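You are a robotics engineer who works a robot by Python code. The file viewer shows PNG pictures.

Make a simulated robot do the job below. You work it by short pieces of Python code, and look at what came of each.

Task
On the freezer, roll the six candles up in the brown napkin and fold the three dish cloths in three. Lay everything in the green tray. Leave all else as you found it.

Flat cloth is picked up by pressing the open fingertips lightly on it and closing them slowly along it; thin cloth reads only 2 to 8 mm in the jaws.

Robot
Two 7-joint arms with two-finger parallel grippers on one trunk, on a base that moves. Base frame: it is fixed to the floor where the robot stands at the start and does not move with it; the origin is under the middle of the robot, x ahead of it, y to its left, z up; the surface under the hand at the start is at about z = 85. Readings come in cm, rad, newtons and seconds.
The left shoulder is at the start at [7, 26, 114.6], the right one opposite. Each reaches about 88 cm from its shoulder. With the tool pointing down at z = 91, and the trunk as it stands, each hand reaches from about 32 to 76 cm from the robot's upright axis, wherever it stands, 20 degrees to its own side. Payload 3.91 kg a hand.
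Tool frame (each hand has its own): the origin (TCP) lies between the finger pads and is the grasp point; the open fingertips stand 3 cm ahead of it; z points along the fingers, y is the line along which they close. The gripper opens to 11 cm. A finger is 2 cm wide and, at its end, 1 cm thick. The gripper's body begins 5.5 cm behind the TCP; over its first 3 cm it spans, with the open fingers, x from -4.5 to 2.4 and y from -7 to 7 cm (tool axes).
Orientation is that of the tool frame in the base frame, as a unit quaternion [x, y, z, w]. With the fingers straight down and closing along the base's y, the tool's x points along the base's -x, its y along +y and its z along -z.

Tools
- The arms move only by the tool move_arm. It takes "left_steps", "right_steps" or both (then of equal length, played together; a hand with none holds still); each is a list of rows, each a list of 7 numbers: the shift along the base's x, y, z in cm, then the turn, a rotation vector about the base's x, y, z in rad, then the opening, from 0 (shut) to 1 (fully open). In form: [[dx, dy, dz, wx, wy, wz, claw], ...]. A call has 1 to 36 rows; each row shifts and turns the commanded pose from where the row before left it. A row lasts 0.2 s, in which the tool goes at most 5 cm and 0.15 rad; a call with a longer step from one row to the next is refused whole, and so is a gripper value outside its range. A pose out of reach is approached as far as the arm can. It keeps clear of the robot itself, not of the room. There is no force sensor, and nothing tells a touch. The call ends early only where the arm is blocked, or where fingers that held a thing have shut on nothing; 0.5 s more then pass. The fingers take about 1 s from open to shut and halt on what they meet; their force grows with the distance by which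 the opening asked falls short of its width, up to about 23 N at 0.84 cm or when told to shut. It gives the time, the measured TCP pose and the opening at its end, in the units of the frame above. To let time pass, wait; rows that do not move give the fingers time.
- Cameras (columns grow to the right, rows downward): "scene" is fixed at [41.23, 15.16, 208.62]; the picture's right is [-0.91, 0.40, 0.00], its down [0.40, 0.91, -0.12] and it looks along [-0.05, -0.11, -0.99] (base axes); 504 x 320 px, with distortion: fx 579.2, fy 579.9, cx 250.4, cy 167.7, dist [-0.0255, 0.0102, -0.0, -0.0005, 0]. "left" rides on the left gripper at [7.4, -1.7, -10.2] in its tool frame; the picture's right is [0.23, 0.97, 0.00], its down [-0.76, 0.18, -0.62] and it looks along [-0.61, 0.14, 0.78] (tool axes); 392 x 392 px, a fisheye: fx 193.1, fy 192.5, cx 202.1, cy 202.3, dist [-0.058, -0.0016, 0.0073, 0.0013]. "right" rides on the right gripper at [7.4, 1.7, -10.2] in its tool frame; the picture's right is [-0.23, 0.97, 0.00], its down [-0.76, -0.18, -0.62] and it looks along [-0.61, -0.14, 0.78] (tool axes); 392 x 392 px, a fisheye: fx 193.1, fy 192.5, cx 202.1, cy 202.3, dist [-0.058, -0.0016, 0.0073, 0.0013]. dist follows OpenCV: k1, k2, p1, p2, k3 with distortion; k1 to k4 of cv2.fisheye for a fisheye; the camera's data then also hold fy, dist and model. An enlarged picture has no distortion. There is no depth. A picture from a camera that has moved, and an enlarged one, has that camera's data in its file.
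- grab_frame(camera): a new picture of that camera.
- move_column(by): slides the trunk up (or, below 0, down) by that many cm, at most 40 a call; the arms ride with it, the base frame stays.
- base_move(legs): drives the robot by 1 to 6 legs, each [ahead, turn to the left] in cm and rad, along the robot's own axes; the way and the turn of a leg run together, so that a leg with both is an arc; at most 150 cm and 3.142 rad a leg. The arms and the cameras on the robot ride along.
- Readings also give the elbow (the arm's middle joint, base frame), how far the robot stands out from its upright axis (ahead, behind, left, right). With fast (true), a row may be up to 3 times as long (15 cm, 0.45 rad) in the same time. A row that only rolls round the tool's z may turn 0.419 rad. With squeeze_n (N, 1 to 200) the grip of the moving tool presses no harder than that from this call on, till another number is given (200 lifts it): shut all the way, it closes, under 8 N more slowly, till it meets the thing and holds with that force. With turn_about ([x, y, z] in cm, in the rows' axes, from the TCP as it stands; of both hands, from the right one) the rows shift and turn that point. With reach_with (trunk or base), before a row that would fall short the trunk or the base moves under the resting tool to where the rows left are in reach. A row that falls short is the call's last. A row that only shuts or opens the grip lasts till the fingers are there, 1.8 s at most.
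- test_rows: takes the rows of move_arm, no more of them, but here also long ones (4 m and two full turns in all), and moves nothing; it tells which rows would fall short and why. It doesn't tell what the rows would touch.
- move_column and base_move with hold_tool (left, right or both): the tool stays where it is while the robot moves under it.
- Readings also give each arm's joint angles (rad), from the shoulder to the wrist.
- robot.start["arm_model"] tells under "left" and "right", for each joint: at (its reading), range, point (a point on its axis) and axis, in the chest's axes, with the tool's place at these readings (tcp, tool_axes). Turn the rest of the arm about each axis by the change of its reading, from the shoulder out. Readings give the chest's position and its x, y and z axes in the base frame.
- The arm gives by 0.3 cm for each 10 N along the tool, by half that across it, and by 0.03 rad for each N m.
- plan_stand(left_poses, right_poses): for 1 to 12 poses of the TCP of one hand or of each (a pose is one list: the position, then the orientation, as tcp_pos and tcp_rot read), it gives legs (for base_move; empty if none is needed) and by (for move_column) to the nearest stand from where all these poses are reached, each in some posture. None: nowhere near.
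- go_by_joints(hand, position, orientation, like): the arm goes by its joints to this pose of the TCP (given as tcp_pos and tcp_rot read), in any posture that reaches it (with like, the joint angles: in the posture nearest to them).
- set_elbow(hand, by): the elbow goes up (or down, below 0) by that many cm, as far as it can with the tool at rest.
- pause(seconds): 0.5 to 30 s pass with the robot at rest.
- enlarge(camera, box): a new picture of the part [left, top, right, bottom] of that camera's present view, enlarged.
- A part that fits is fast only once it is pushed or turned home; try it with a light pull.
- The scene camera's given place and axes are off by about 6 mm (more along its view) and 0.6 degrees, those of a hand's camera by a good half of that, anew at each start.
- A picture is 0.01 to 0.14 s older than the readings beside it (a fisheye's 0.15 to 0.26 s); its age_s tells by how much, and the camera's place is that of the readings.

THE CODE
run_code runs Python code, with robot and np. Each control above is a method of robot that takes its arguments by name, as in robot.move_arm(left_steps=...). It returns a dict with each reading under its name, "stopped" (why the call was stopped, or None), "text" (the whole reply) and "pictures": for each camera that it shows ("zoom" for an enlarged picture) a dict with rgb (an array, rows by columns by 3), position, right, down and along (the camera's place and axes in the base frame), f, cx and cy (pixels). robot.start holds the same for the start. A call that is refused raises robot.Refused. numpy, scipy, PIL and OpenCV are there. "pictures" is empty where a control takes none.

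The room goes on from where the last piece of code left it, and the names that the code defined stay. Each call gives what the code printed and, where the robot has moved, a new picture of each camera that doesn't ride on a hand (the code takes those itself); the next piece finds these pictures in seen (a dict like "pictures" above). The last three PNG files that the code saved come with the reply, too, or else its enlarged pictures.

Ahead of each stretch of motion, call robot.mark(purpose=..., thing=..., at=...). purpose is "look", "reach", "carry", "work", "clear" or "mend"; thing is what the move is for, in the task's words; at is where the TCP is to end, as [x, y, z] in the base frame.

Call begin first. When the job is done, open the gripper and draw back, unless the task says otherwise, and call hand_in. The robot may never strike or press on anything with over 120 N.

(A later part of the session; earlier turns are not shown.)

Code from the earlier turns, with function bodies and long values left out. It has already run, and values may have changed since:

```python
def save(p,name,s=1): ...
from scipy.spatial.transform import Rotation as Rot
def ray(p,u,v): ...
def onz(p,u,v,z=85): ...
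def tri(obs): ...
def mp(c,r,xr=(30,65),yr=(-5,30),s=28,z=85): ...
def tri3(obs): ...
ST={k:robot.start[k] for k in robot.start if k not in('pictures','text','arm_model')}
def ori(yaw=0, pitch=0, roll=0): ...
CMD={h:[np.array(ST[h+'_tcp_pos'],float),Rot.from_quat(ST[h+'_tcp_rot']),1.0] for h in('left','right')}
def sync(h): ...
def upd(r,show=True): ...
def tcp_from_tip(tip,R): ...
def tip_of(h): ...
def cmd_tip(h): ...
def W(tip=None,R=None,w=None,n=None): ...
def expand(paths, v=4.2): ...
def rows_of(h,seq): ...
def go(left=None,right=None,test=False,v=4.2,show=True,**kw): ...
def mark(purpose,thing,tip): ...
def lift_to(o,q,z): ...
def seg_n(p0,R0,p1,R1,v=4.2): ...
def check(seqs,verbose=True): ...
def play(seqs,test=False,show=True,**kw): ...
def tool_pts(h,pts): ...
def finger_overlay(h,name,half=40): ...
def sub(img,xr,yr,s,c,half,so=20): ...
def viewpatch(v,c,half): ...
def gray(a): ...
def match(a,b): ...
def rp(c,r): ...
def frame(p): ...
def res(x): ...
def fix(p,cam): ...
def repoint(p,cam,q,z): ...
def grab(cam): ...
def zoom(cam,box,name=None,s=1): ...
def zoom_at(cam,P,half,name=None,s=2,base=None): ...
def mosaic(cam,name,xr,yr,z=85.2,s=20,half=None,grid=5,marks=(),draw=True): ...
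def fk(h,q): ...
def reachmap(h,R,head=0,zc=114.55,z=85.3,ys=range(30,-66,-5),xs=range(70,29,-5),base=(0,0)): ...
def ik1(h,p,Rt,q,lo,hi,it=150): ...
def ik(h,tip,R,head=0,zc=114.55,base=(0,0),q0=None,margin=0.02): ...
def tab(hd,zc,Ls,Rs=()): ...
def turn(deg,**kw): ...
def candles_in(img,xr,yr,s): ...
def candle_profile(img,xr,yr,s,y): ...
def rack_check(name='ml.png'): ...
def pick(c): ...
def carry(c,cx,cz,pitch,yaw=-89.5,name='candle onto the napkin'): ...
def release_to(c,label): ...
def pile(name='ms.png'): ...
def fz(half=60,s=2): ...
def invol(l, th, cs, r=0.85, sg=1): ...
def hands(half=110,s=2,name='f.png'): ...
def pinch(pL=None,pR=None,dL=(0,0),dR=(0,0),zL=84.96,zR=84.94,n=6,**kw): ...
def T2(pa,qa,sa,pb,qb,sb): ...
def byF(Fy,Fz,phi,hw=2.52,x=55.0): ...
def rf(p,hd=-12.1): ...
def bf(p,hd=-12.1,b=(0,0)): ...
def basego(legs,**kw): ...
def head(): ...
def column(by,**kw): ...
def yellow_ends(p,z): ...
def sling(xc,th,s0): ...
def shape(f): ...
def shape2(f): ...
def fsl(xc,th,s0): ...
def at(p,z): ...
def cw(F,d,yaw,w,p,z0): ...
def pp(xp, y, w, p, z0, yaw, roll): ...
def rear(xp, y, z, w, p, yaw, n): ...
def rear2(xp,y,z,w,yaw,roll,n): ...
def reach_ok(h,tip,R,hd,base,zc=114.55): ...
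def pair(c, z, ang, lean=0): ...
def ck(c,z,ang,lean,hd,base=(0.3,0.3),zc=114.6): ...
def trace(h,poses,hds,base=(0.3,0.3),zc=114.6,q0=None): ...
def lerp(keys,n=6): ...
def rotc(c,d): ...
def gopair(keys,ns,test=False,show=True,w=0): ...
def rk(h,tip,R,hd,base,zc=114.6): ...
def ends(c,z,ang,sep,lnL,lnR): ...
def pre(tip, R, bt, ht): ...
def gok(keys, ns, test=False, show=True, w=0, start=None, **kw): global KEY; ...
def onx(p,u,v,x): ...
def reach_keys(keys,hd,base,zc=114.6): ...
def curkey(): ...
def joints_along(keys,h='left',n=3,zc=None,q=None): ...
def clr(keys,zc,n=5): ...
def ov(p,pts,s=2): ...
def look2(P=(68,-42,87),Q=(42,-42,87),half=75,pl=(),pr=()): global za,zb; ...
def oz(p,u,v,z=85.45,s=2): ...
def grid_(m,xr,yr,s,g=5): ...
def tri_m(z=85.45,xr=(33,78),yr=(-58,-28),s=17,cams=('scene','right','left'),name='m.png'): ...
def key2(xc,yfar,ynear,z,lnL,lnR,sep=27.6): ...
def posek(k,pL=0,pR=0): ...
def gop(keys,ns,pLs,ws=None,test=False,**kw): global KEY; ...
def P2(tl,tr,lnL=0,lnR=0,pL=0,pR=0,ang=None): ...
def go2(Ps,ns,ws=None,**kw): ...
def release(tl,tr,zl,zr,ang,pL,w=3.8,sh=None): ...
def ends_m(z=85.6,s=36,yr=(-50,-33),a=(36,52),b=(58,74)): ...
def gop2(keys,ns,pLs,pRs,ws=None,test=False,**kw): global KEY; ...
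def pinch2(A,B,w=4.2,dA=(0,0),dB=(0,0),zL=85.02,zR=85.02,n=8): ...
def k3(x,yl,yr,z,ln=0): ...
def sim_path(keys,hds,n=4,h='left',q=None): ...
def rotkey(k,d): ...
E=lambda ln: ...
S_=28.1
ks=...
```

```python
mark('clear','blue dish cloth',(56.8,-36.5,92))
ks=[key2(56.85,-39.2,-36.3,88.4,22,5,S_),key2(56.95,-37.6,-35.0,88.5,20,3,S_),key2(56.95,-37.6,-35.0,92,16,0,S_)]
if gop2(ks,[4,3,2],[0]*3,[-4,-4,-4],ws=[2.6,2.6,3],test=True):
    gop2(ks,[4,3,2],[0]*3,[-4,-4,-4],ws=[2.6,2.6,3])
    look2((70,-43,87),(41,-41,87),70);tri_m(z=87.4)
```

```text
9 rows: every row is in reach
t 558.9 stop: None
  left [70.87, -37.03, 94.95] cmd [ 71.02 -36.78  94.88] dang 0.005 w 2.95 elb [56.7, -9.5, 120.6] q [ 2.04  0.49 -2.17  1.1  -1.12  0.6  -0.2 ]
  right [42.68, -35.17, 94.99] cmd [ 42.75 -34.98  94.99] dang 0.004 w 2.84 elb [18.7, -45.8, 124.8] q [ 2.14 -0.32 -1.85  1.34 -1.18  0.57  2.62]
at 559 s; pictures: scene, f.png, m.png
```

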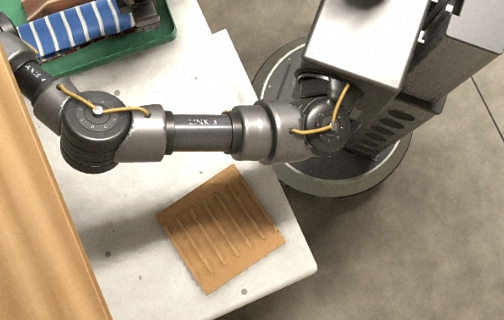

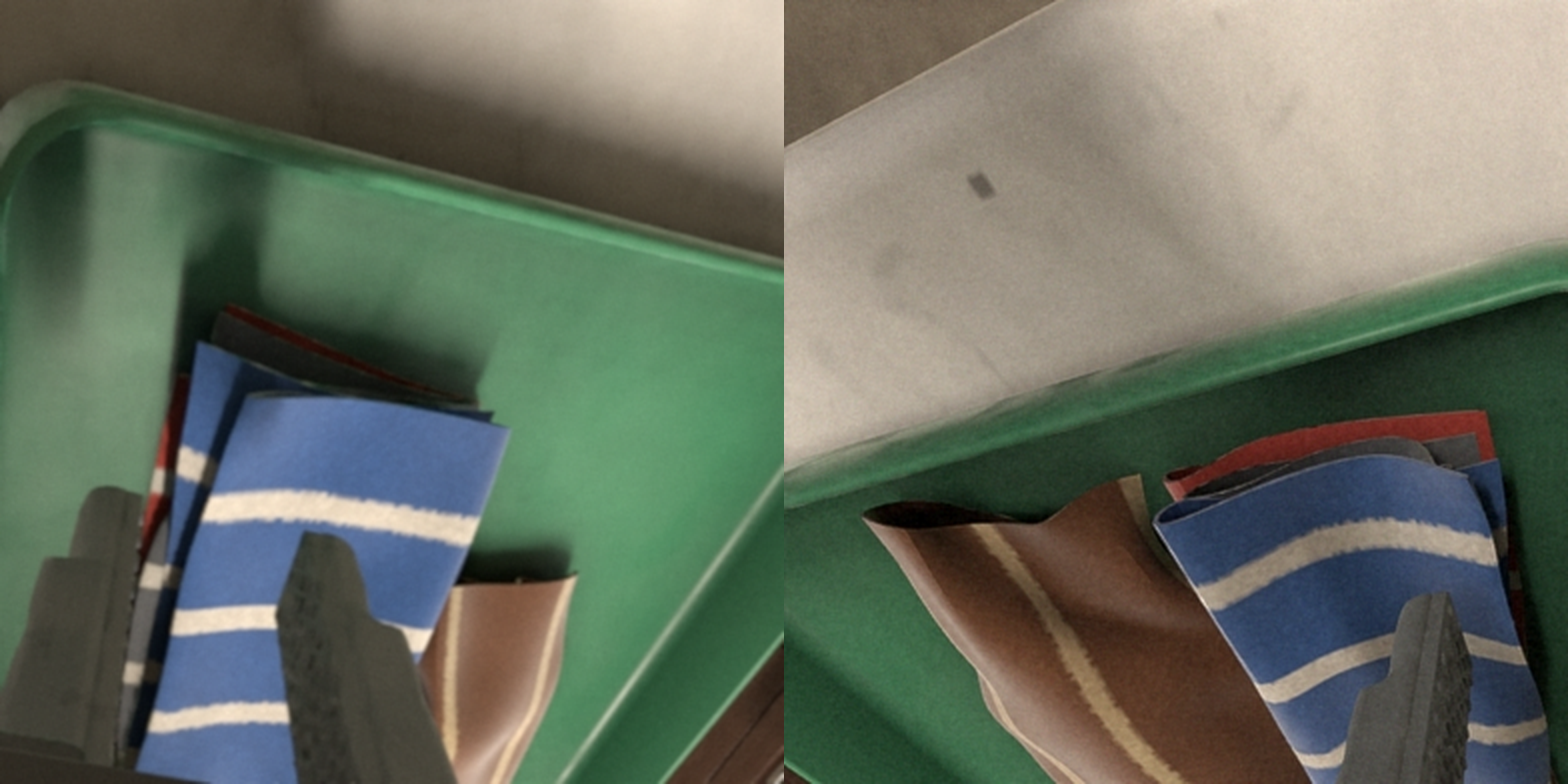

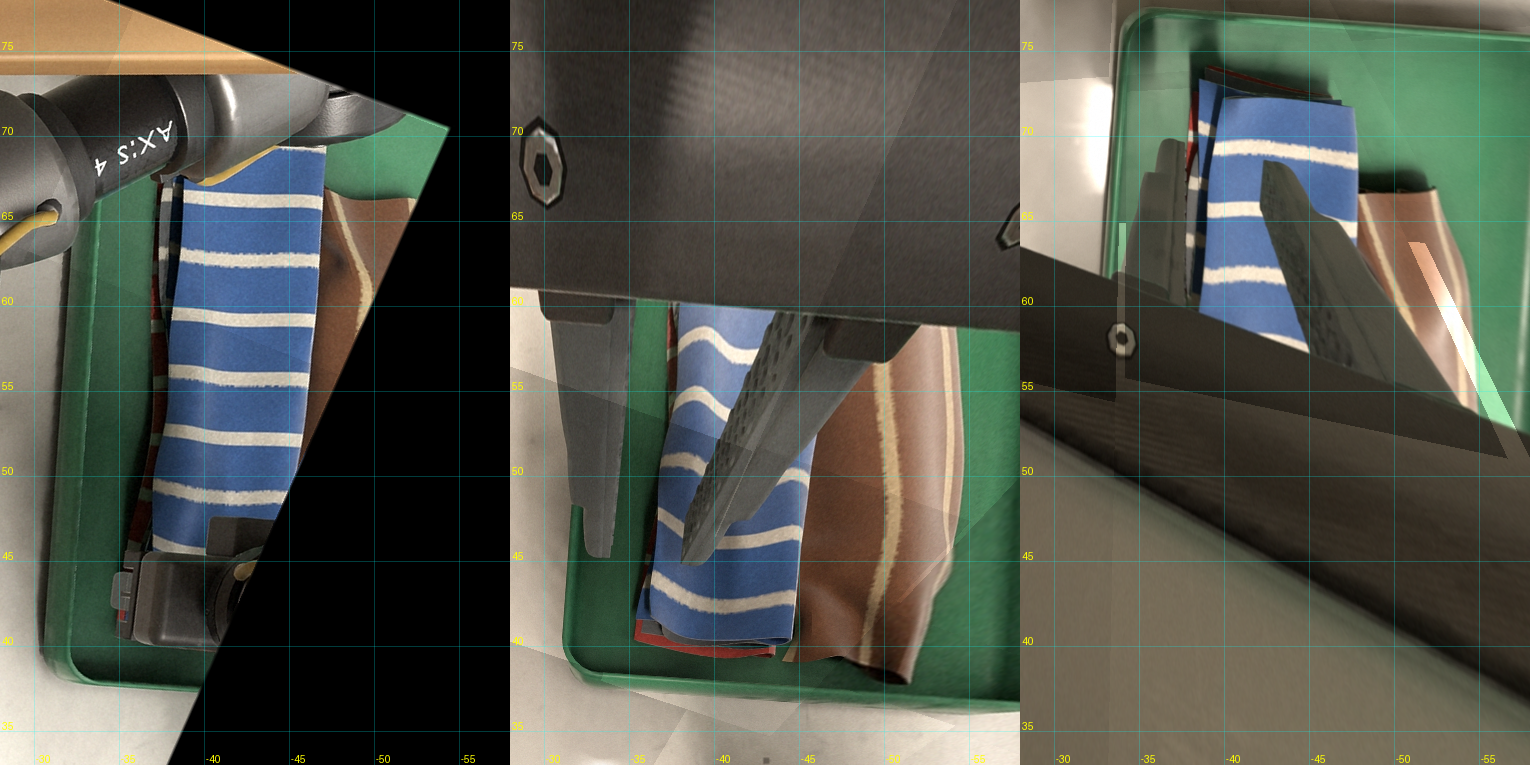

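```python
zs=zoom_at('scene',[55,-41,88],60);zb=zoom_at('right',[53,-39,88],55)
A=ov(zs,[]);B=ov(zb,[]);A2=np.zeros((784,A.shape[1],3),'uint8');A2[:A.shape[0]]=A
save(np.hstack([A2,B]),'f.png');print(zb['position'])
```

```text
[ 34.48427017 -32.93961957 104.29245761]
at 559 s; pictures: f.png
```

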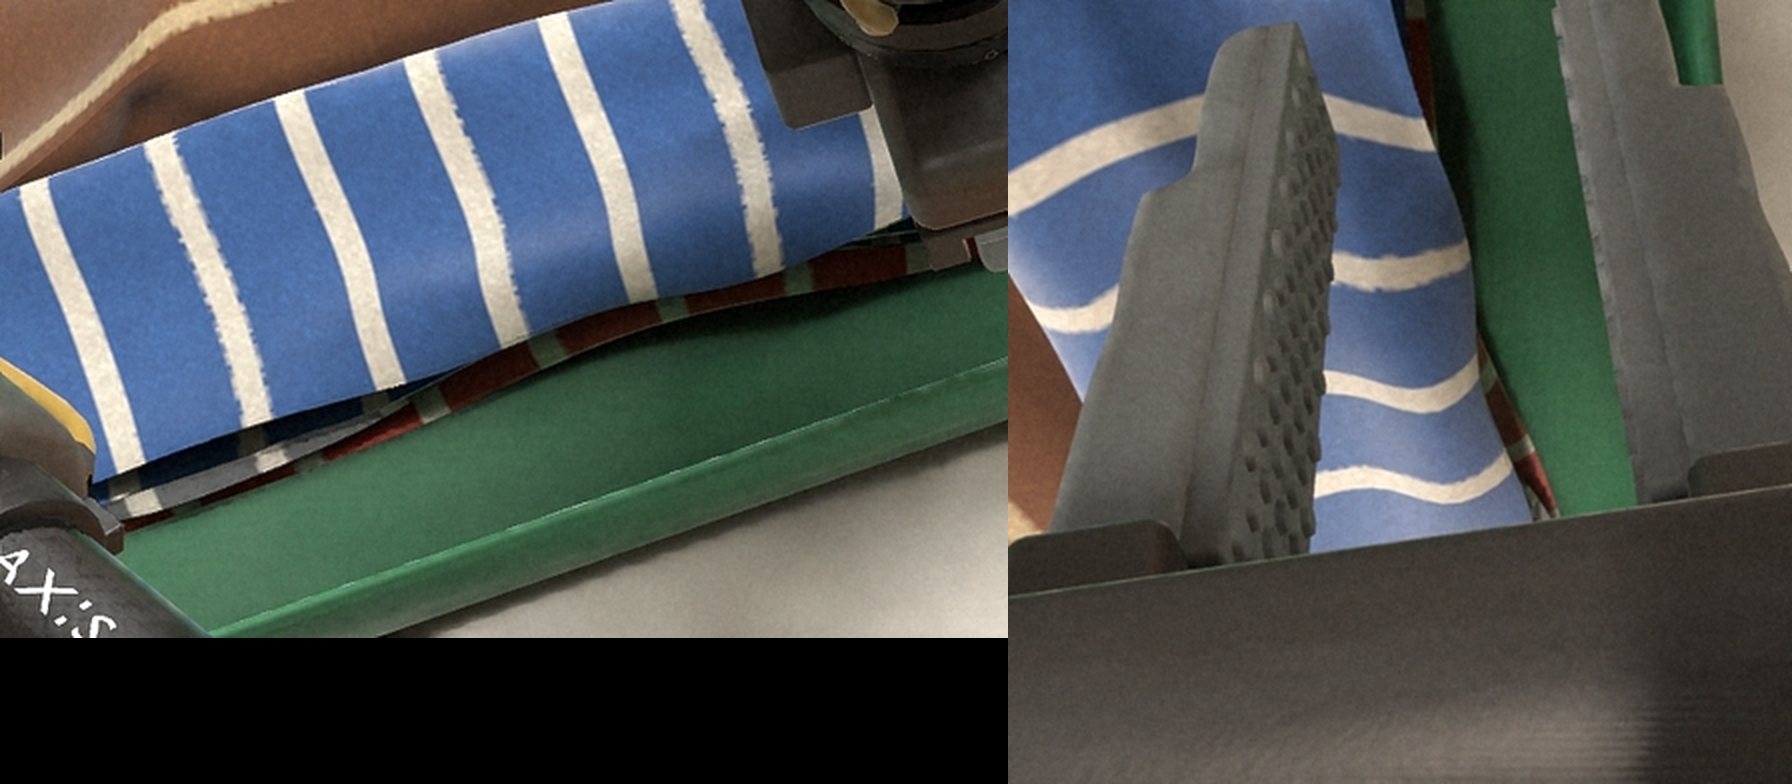

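```python
def curve(sp,rp):
    for q in rp:
        best=None
        for a,b in zip(sp[:-1],sp[1:]):
            for f in np.linspace(0,1,25):
                p=np.array(a)*(1-f)+np.array(b)*f;X,e=T2(zs,p,2,zb,(q[0]-1008,q[1]),2)
                if best is None or e[0]<best[1]: best=(X,e[0])
        print(q,best)
curve([(641,298),(622,200),(590,115),(556,22)],[(1476,368),(1420,400),(1335,384)])
curve([(515,340),(492,245),(462,150),(421,58)],[(1510,462),(1455,492),(1380,474),(1322,486)])
curve([(768,272),(755,170),(720,70),(688,5)],[(1466,255),(1370,272),(1110,303),(1045,318)])
```

```text
(1476, 368) (array([ 52.61, -37.33,  88.77]), 0.02)
(1420, 400) (array([ 52.25, -38.38,  89.55]), 0.02)
(1335, 384) (array([ 52.11, -40.04,  88.8 ]), 0.01)
(1510, 462) (array([ 56.01, -37.55,  88.62]), 0.02)
(1455, 492) (array([ 55.72, -38.69,  89.28]), 0.02)
(1380, 474) (array([ 55.62, -40.33,  88.51]), 0.02)
(1322, 486) (array([ 55.49, -41.61,  88.6 ]), 0.02)
(1466, 255) (array([ 49.35, -36.58,  88.99]), 0.01)
(1370, 272) (array([ 48.85, -38.17,  89.35]), 0.01)
(1110, 303) (array([ 48.58, -43.08,  88.81]), 0.02)
(1045, 318) (array([ 48.57, -44.16,  88.76]), 0.25)
at 559 s; pictures: none, as the robot has not moved
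```

```python
mark('work','folded dish cloths',(55,-41.6,86.8))
def pat(xl,yl,xr,yr,z=86.75,pR=-8,w=4.4):
    up=lambda zz:P2((xl,yl,zz),(xr,yr,zz),pR=pR,ang=-4)
    Ps=[up(91),up(87.6),up(z),up(z)]
    if go2(Ps,[3,2,2,1],[w]*4,test=True):
        go2(Ps,[3,2,2,1],[w]*4);print(tip_of('left'),tip_of('right'))
        go2([up(91.5)],[2],[w])
pat(61.5,-42.1,48,-40.7)
look2((62,-43,87),(48,-41,87),85);tri_m(z=87.4)
```

```text
8 rows: every row is in reach
t 560.8 stop: None
  left [61.37, -42.49, 89.8] cmd [ 61.5  -42.1   89.75] dang 0.005 w 4.39 elb [51.6, -19.8, 119.9] q [ 1.98  0.18 -2.25  1.1  -1.22  0.63  0.02]
  right [47.55, -40.99, 89.7] cmd [ 47.58 -40.67  89.72] dang 0.005 w 4.36 elb [20.4, -47.2, 120.4] q [ 2.02 -0.34 -2.02  1.17 -1.06  0.51  2.46]
[ 61.36443412 -42.47778748  86.80003002] [ 47.96225505 -41.0172781   86.72858591]
t 561.8 stop: None
  left [61.37, -42.38, 94.59] cmd [ 61.5 -42.1  94.5] dang 0.005 w 4.36 elb [50.2, -19.9, 122.5] q [ 2.06  0.15 -2.27  1.05 -1.28  0.72 -0.04]
  right [47.51, -40.91, 94.42] cmd [ 47.58 -40.67  94.47] dang 0.005 w 4.36 elb [19.6, -46.2, 123.0] q [ 2.1  -0.34 -1.99  1.13 -1.12  0.6   2.42]
at 562 s; pictures: scene, f.png, m.png
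```

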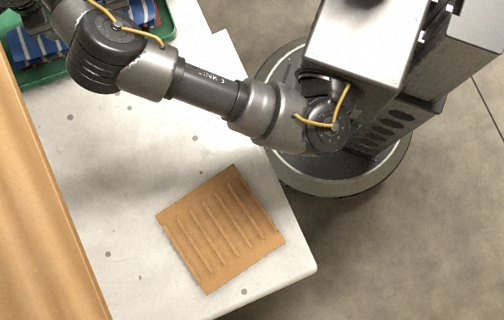

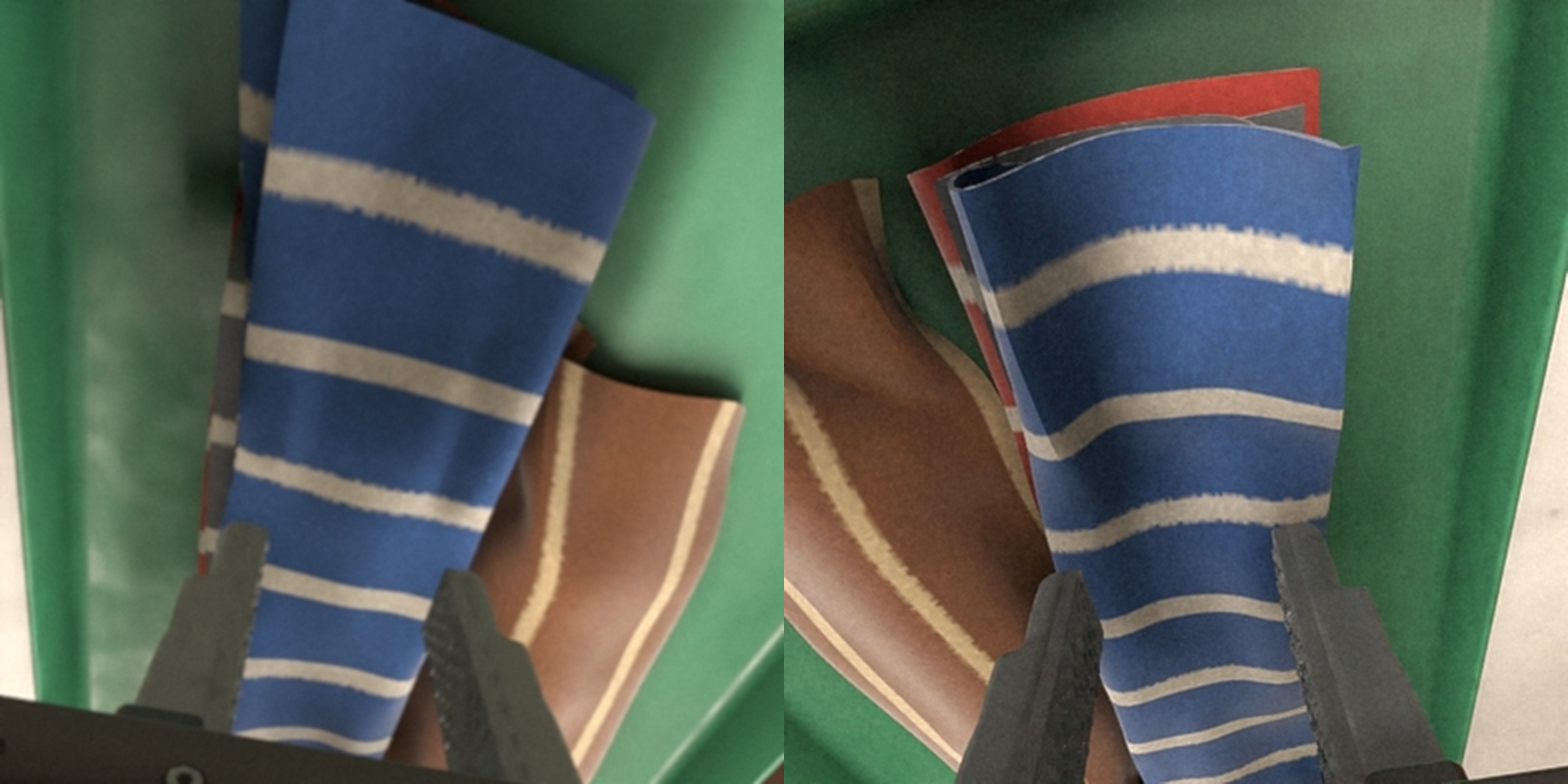

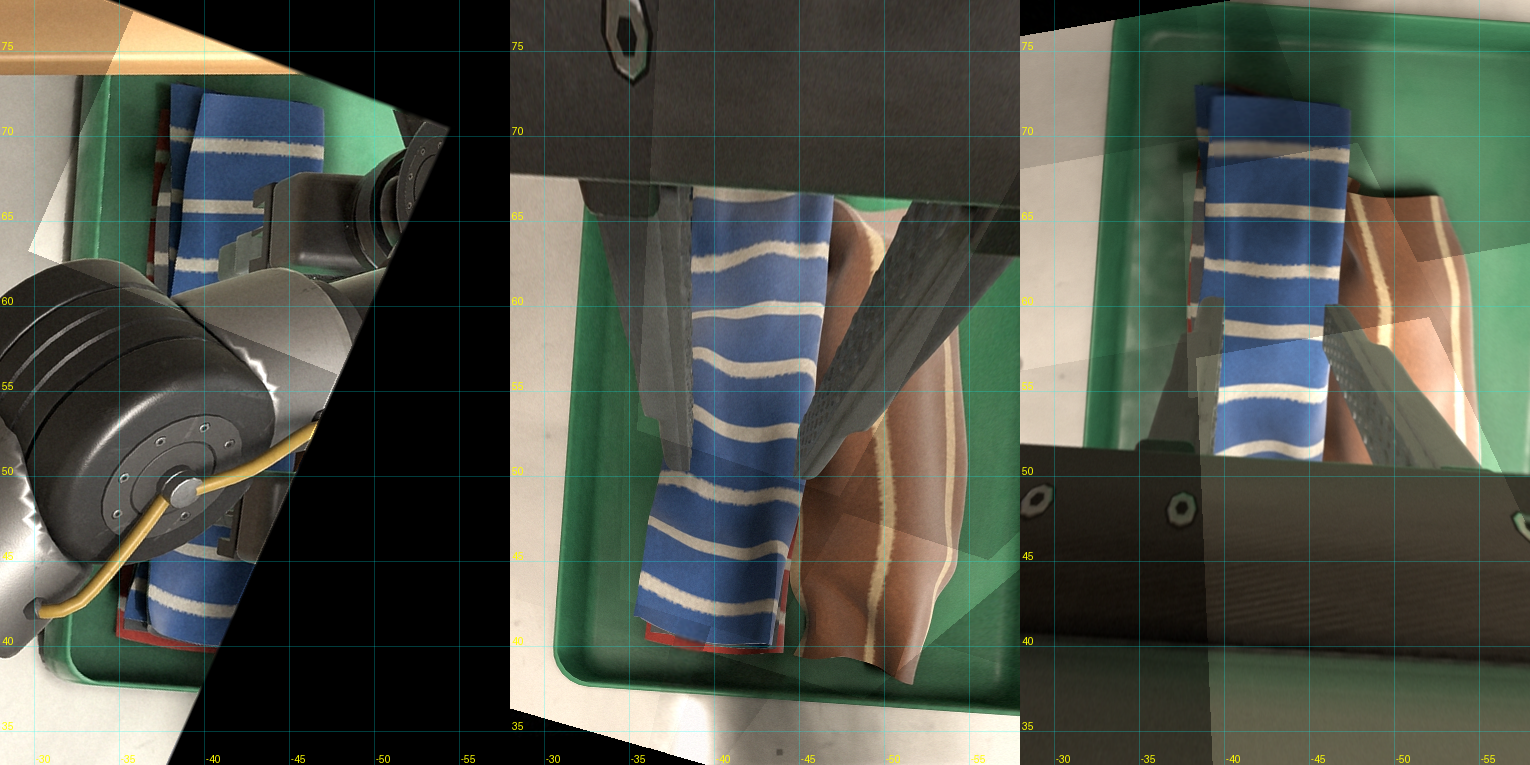

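```python
w=4.4
Ps=[P2((69.6,-42.7,90.6),(43.2,-40.0,90.6),pL=-5,pR=-2,ang=-4),P2((69.6,-42.3,87.6),(43.2,-39.5,87.6),pL=-5,pR=-2,ang=-4),P2((69.6,-42.2,86.75),(43.2,-39.4,86.7),pL=-5,pR=-2,ang=-4)]
Ps.append(Ps[-1])
if go2(Ps,[3,2,2,1],[w]*4,test=True):
    go2(Ps,[3,2,2,1],[w]*4);print(tip_of('left'),tip_of('right'))
    mark('clear','folded dish cloths',(56,-41,93))
    go2([P2((69.3,-42.2,92.5),(43.2,-39.4,92.5),pL=-5,pR=-2,ang=-4)],[2],[w])
    look2((68,-43,87),(43,-41,87),85);tri_m(z=87.4)
```

```text
8 rows: every row is in reach
t 564.0 stop: None
  left [69.17, -42.48, 89.87] cmd [ 69.34 -42.18  89.74] dang 0.004 w 4.36 elb [50.4, -23.1, 116.4] q [ 1.9   0.09 -2.42  0.7  -1.24  0.74 -0.26]
  right [43.01, -39.61, 89.68] cmd [ 43.1  -39.39  89.7 ] dang 0.004 w 4.36 elb [19.5, -48.3, 121.4] q [ 2.04 -0.29 -1.96  1.31 -1.14  0.54  2.52]
[ 69.43942559 -42.49571859  86.8821642 ] [ 43.11171058 -39.61977132  86.68174059]
t 565.1 stop: None
  left [68.92, -42.51, 95.54] cmd [ 69.04 -42.18  95.49] dang 0.003 w 4.36 elb [48.4, -24.0, 119.0] q [ 1.97  0.02 -2.56  0.63 -1.27  0.93 -0.31]
  right [43.02, -39.61, 95.44] cmd [ 43.1  -39.39  95.5 ] dang 0.005 w 4.36 elb [18.2, -47.0, 125.0] q [ 2.15 -0.29 -1.94  1.28 -1.17  0.66  2.48]
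at 565 s; pictures: scene, f.png, m.png
```

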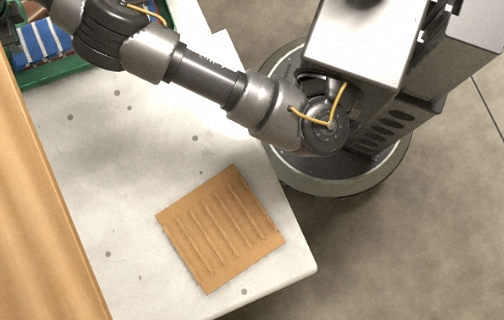

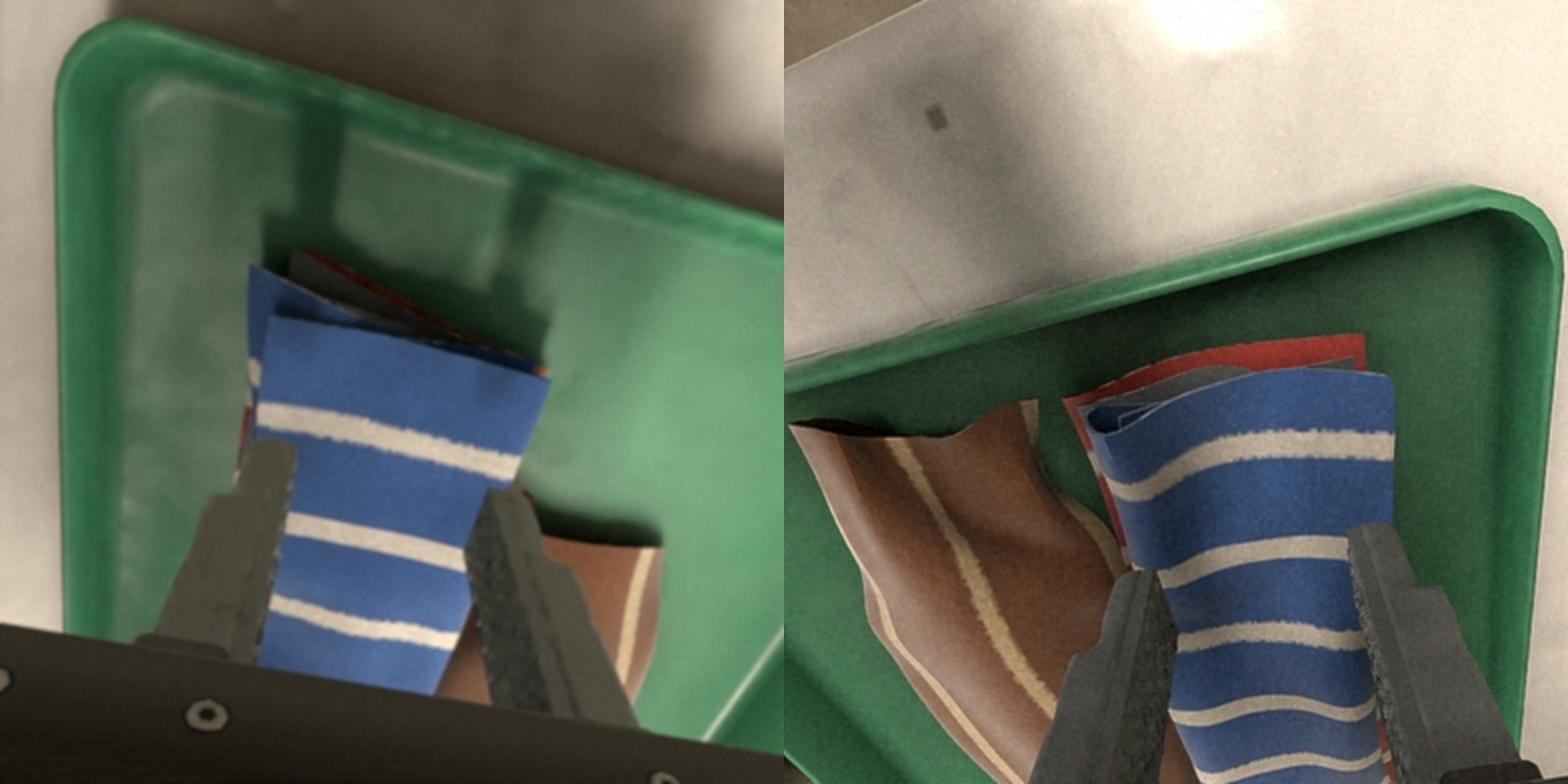

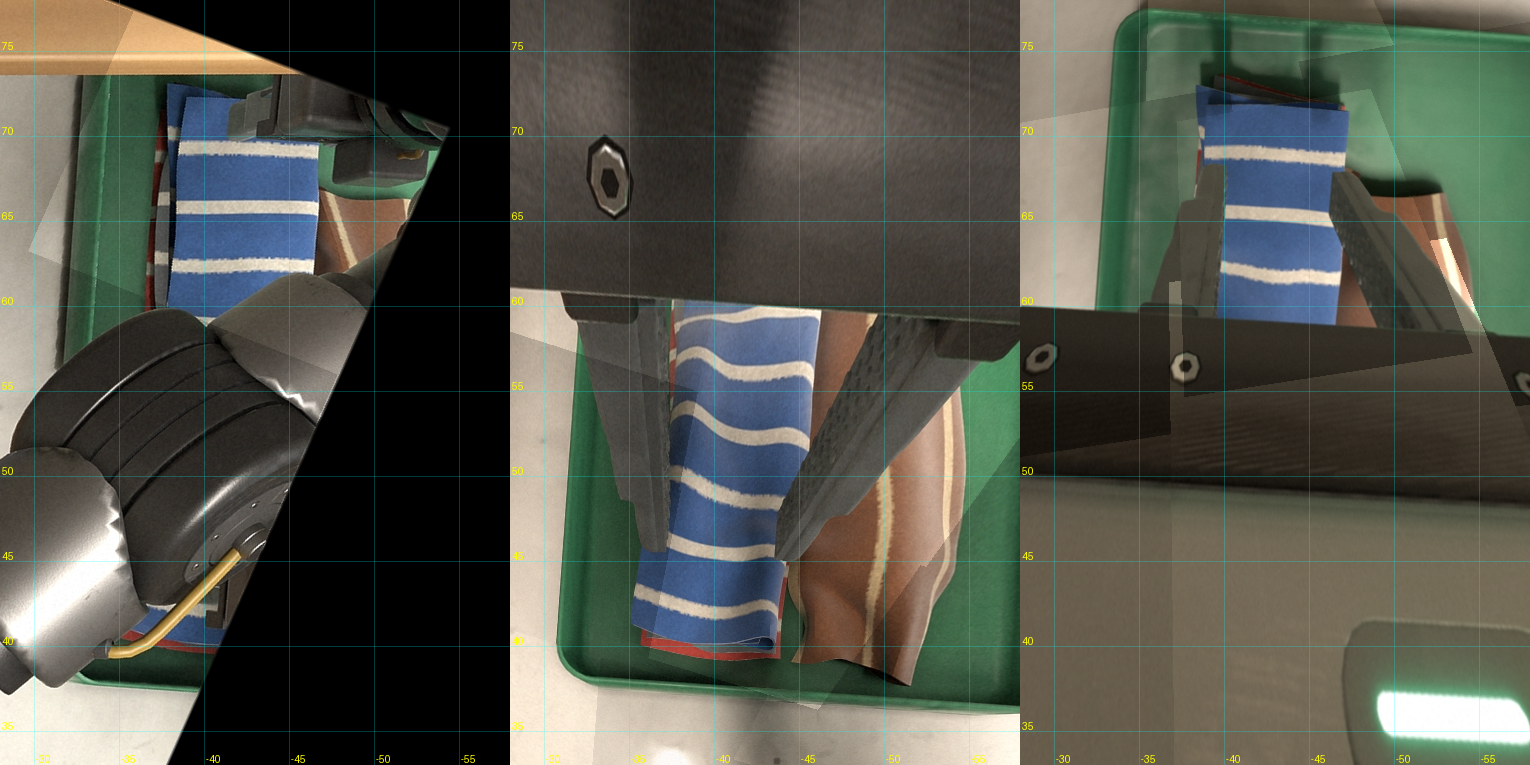

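```python
tl,tr=cmd_tip('left'),cmd_tip('right');Rl0,Rr0=CMD['left'][1],CMD['right'][1]
Tl=np.array([46,-33,101.]);Rl1=ends((0,0),0,20,1,12,0)[0][1];Tr=np.array([27,-52,102.]);Rr1=ends((0,0),0,20,1,0,0)[1][1]
q=np.array(ST['left_joint angles']);b=np.array(ST['chest position']);out=[]
for f in np.linspace(0,1,8)[1:]:
    R=Rot.from_rotvec((Rl1*Rl0.inv()).as_rotvec()*f)*Rl0;e,q=ik('left',tl+(Tl-tl)*f,R,head(),b[2],b[:2],q0=q);p=Rot.from_euler('z',head(),degrees=True).apply(fk('left',q)[2][3])+b
    out.append(round(float(np.hypot(max(59.7-p[0],0),max(138-p[2],0))),1))
print(out)
L=[W(Tl,Rl1,11,7)];R_=[W(Tr,Rr1,11,7)]
if min(out)>10 and go(L,R_,test=True):
    mark('clear','green tray',Tl)
    go(L,R_)
    a=grab('left');b_=grab('right');save(np.hstack([a['rgb'],b_['rgb']]),'f.png',2)
    tri_m(z=87,xr=(33,80),yr=(-63,-29),s=15)
```

```text
[18.1, 16.2, 14.9, 14.0, 13.3, 12.7, 12.0]
7 rows: every row is in reach
t 567.0 stop: None
  left [45.61, -32.65, 104.08] cmd [ 45.79 -32.41 103.93] dang 0.005 w 10.94 elb [51.1, -4.0, 131.7] q [ 2.41  0.5  -1.93  2.06 -1.17  0.49  1.14]
  right [26.9, -52.19, 104.99] cmd [ 27. -52. 105.] dang 0.003 w 10.98 elb [2.1, -57.8, 133.5] q [ 2.4   0.21 -1.96  1.78 -1.21  0.75  1.99]
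at 567 s; pictures: scene, f.png, m.png
```

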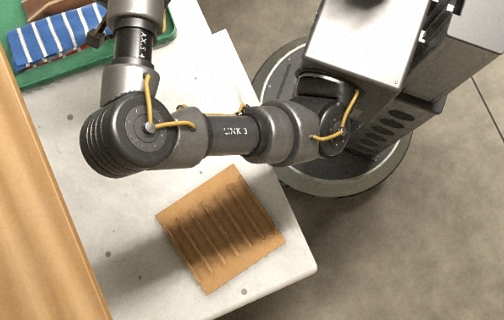

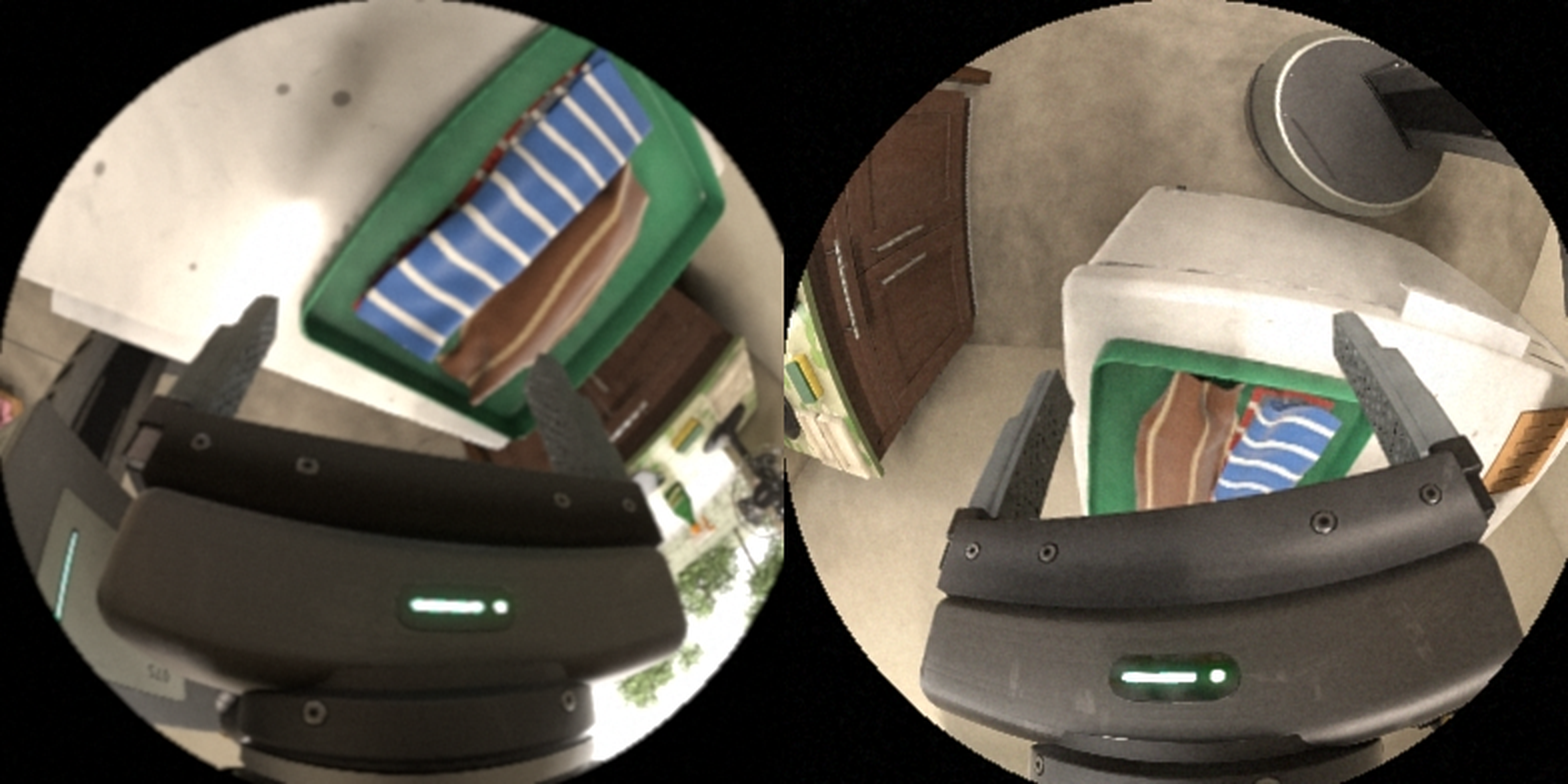

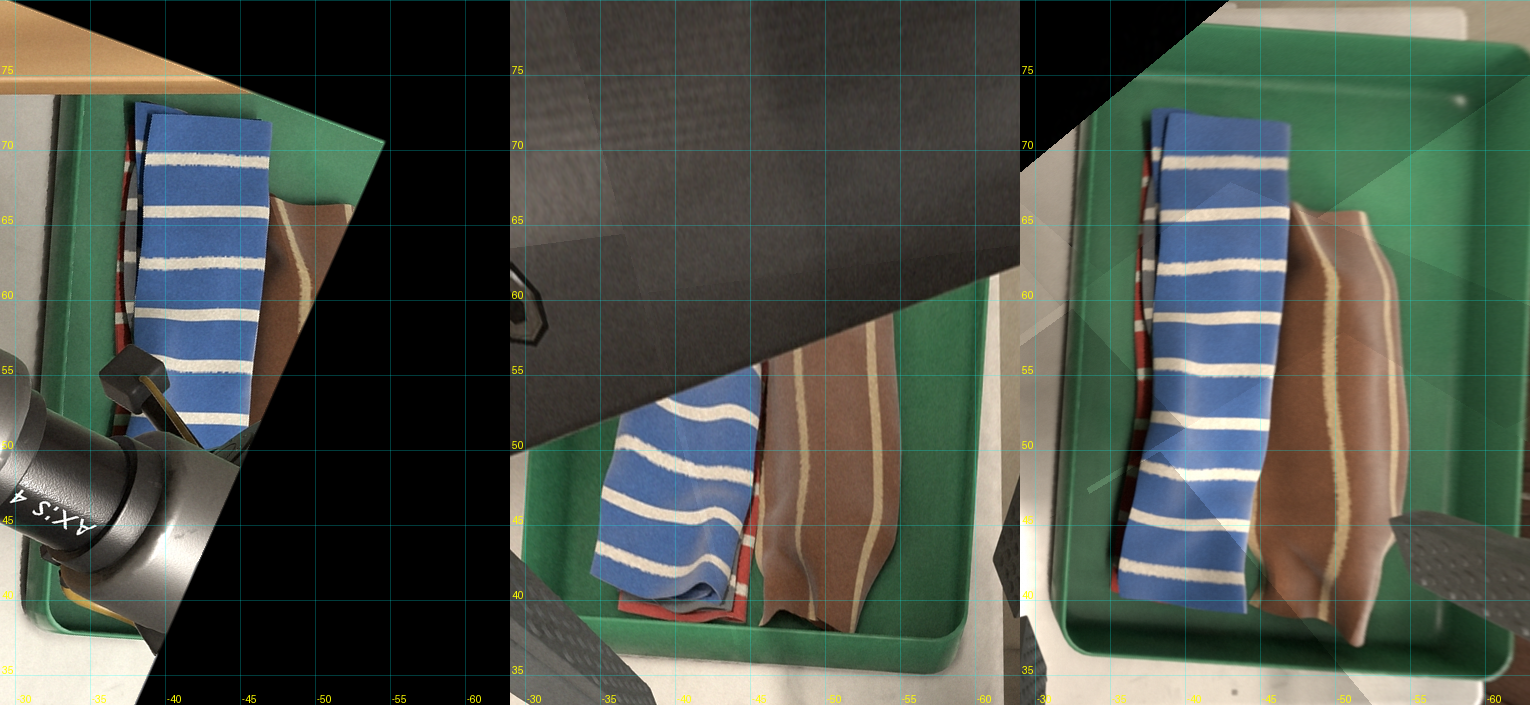

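```python
now=grab('scene');st0=np.asarray(robot.start['pictures']['scene']['rgb'])
save(np.vstack([st0,np.asarray(now['rgb'])]),'s.png',2)
za=zoom_at('left',[54,-47,87],120);zb=zoom_at('right',[40,-45,87],55)
save(np.hstack([ov(za,[]),ov(zb,[])]),'f.png')
```

```text
at 567 s; pictures: s.png, f.png
```

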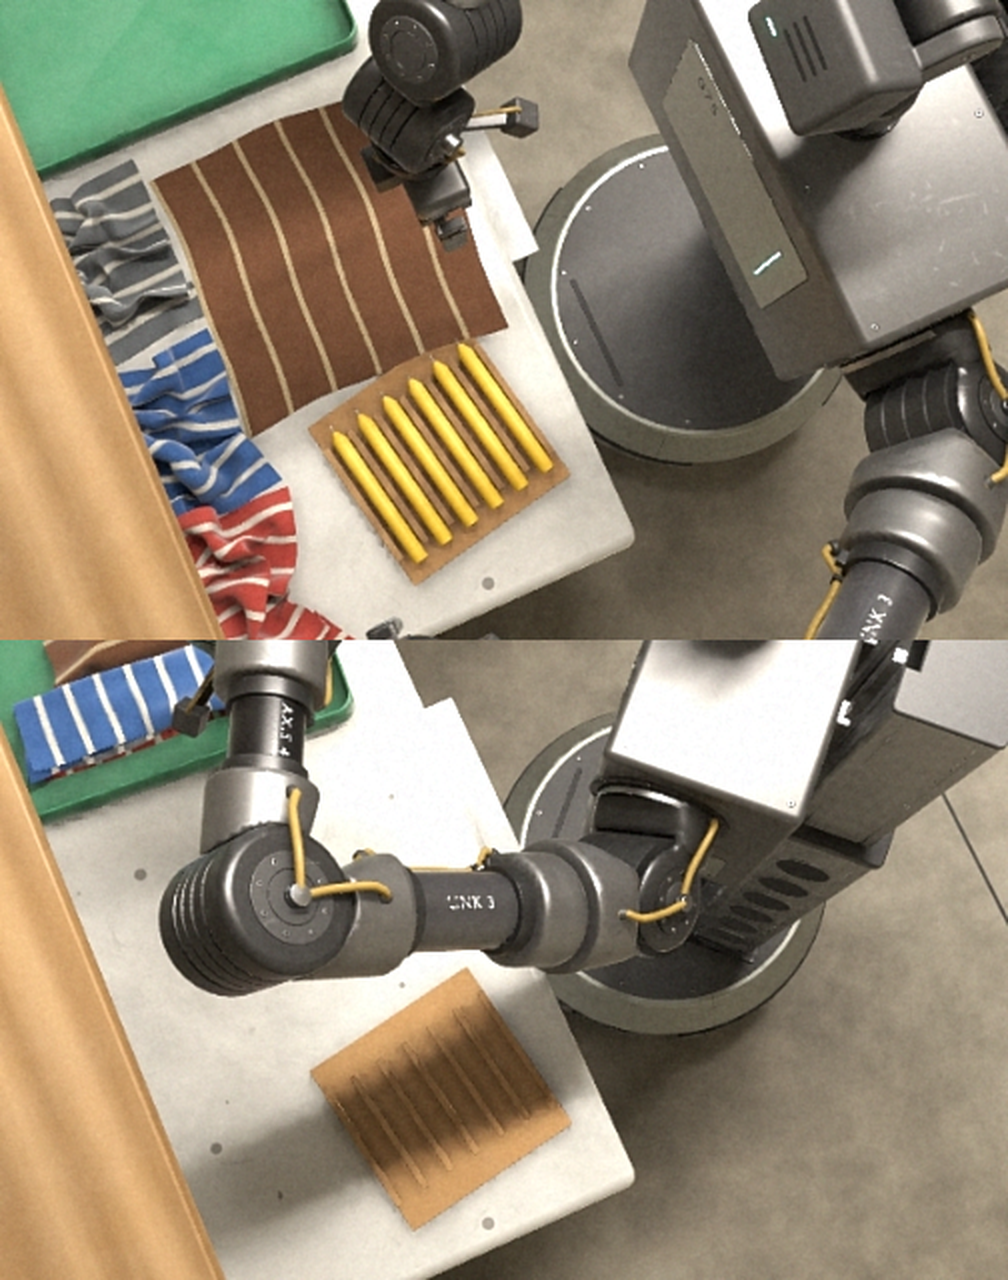

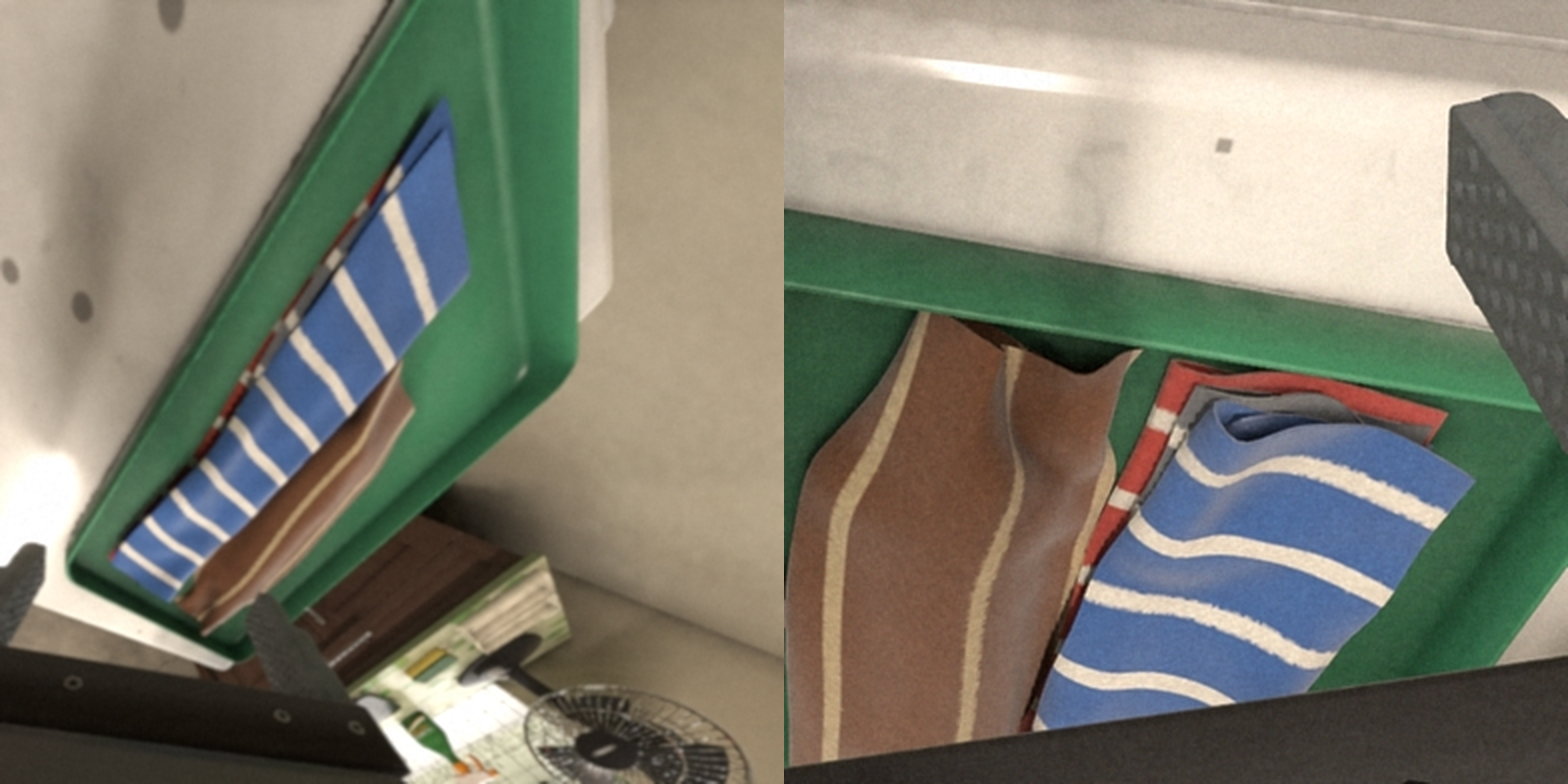

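Request:
hand_in()

```text
Handed in.
```

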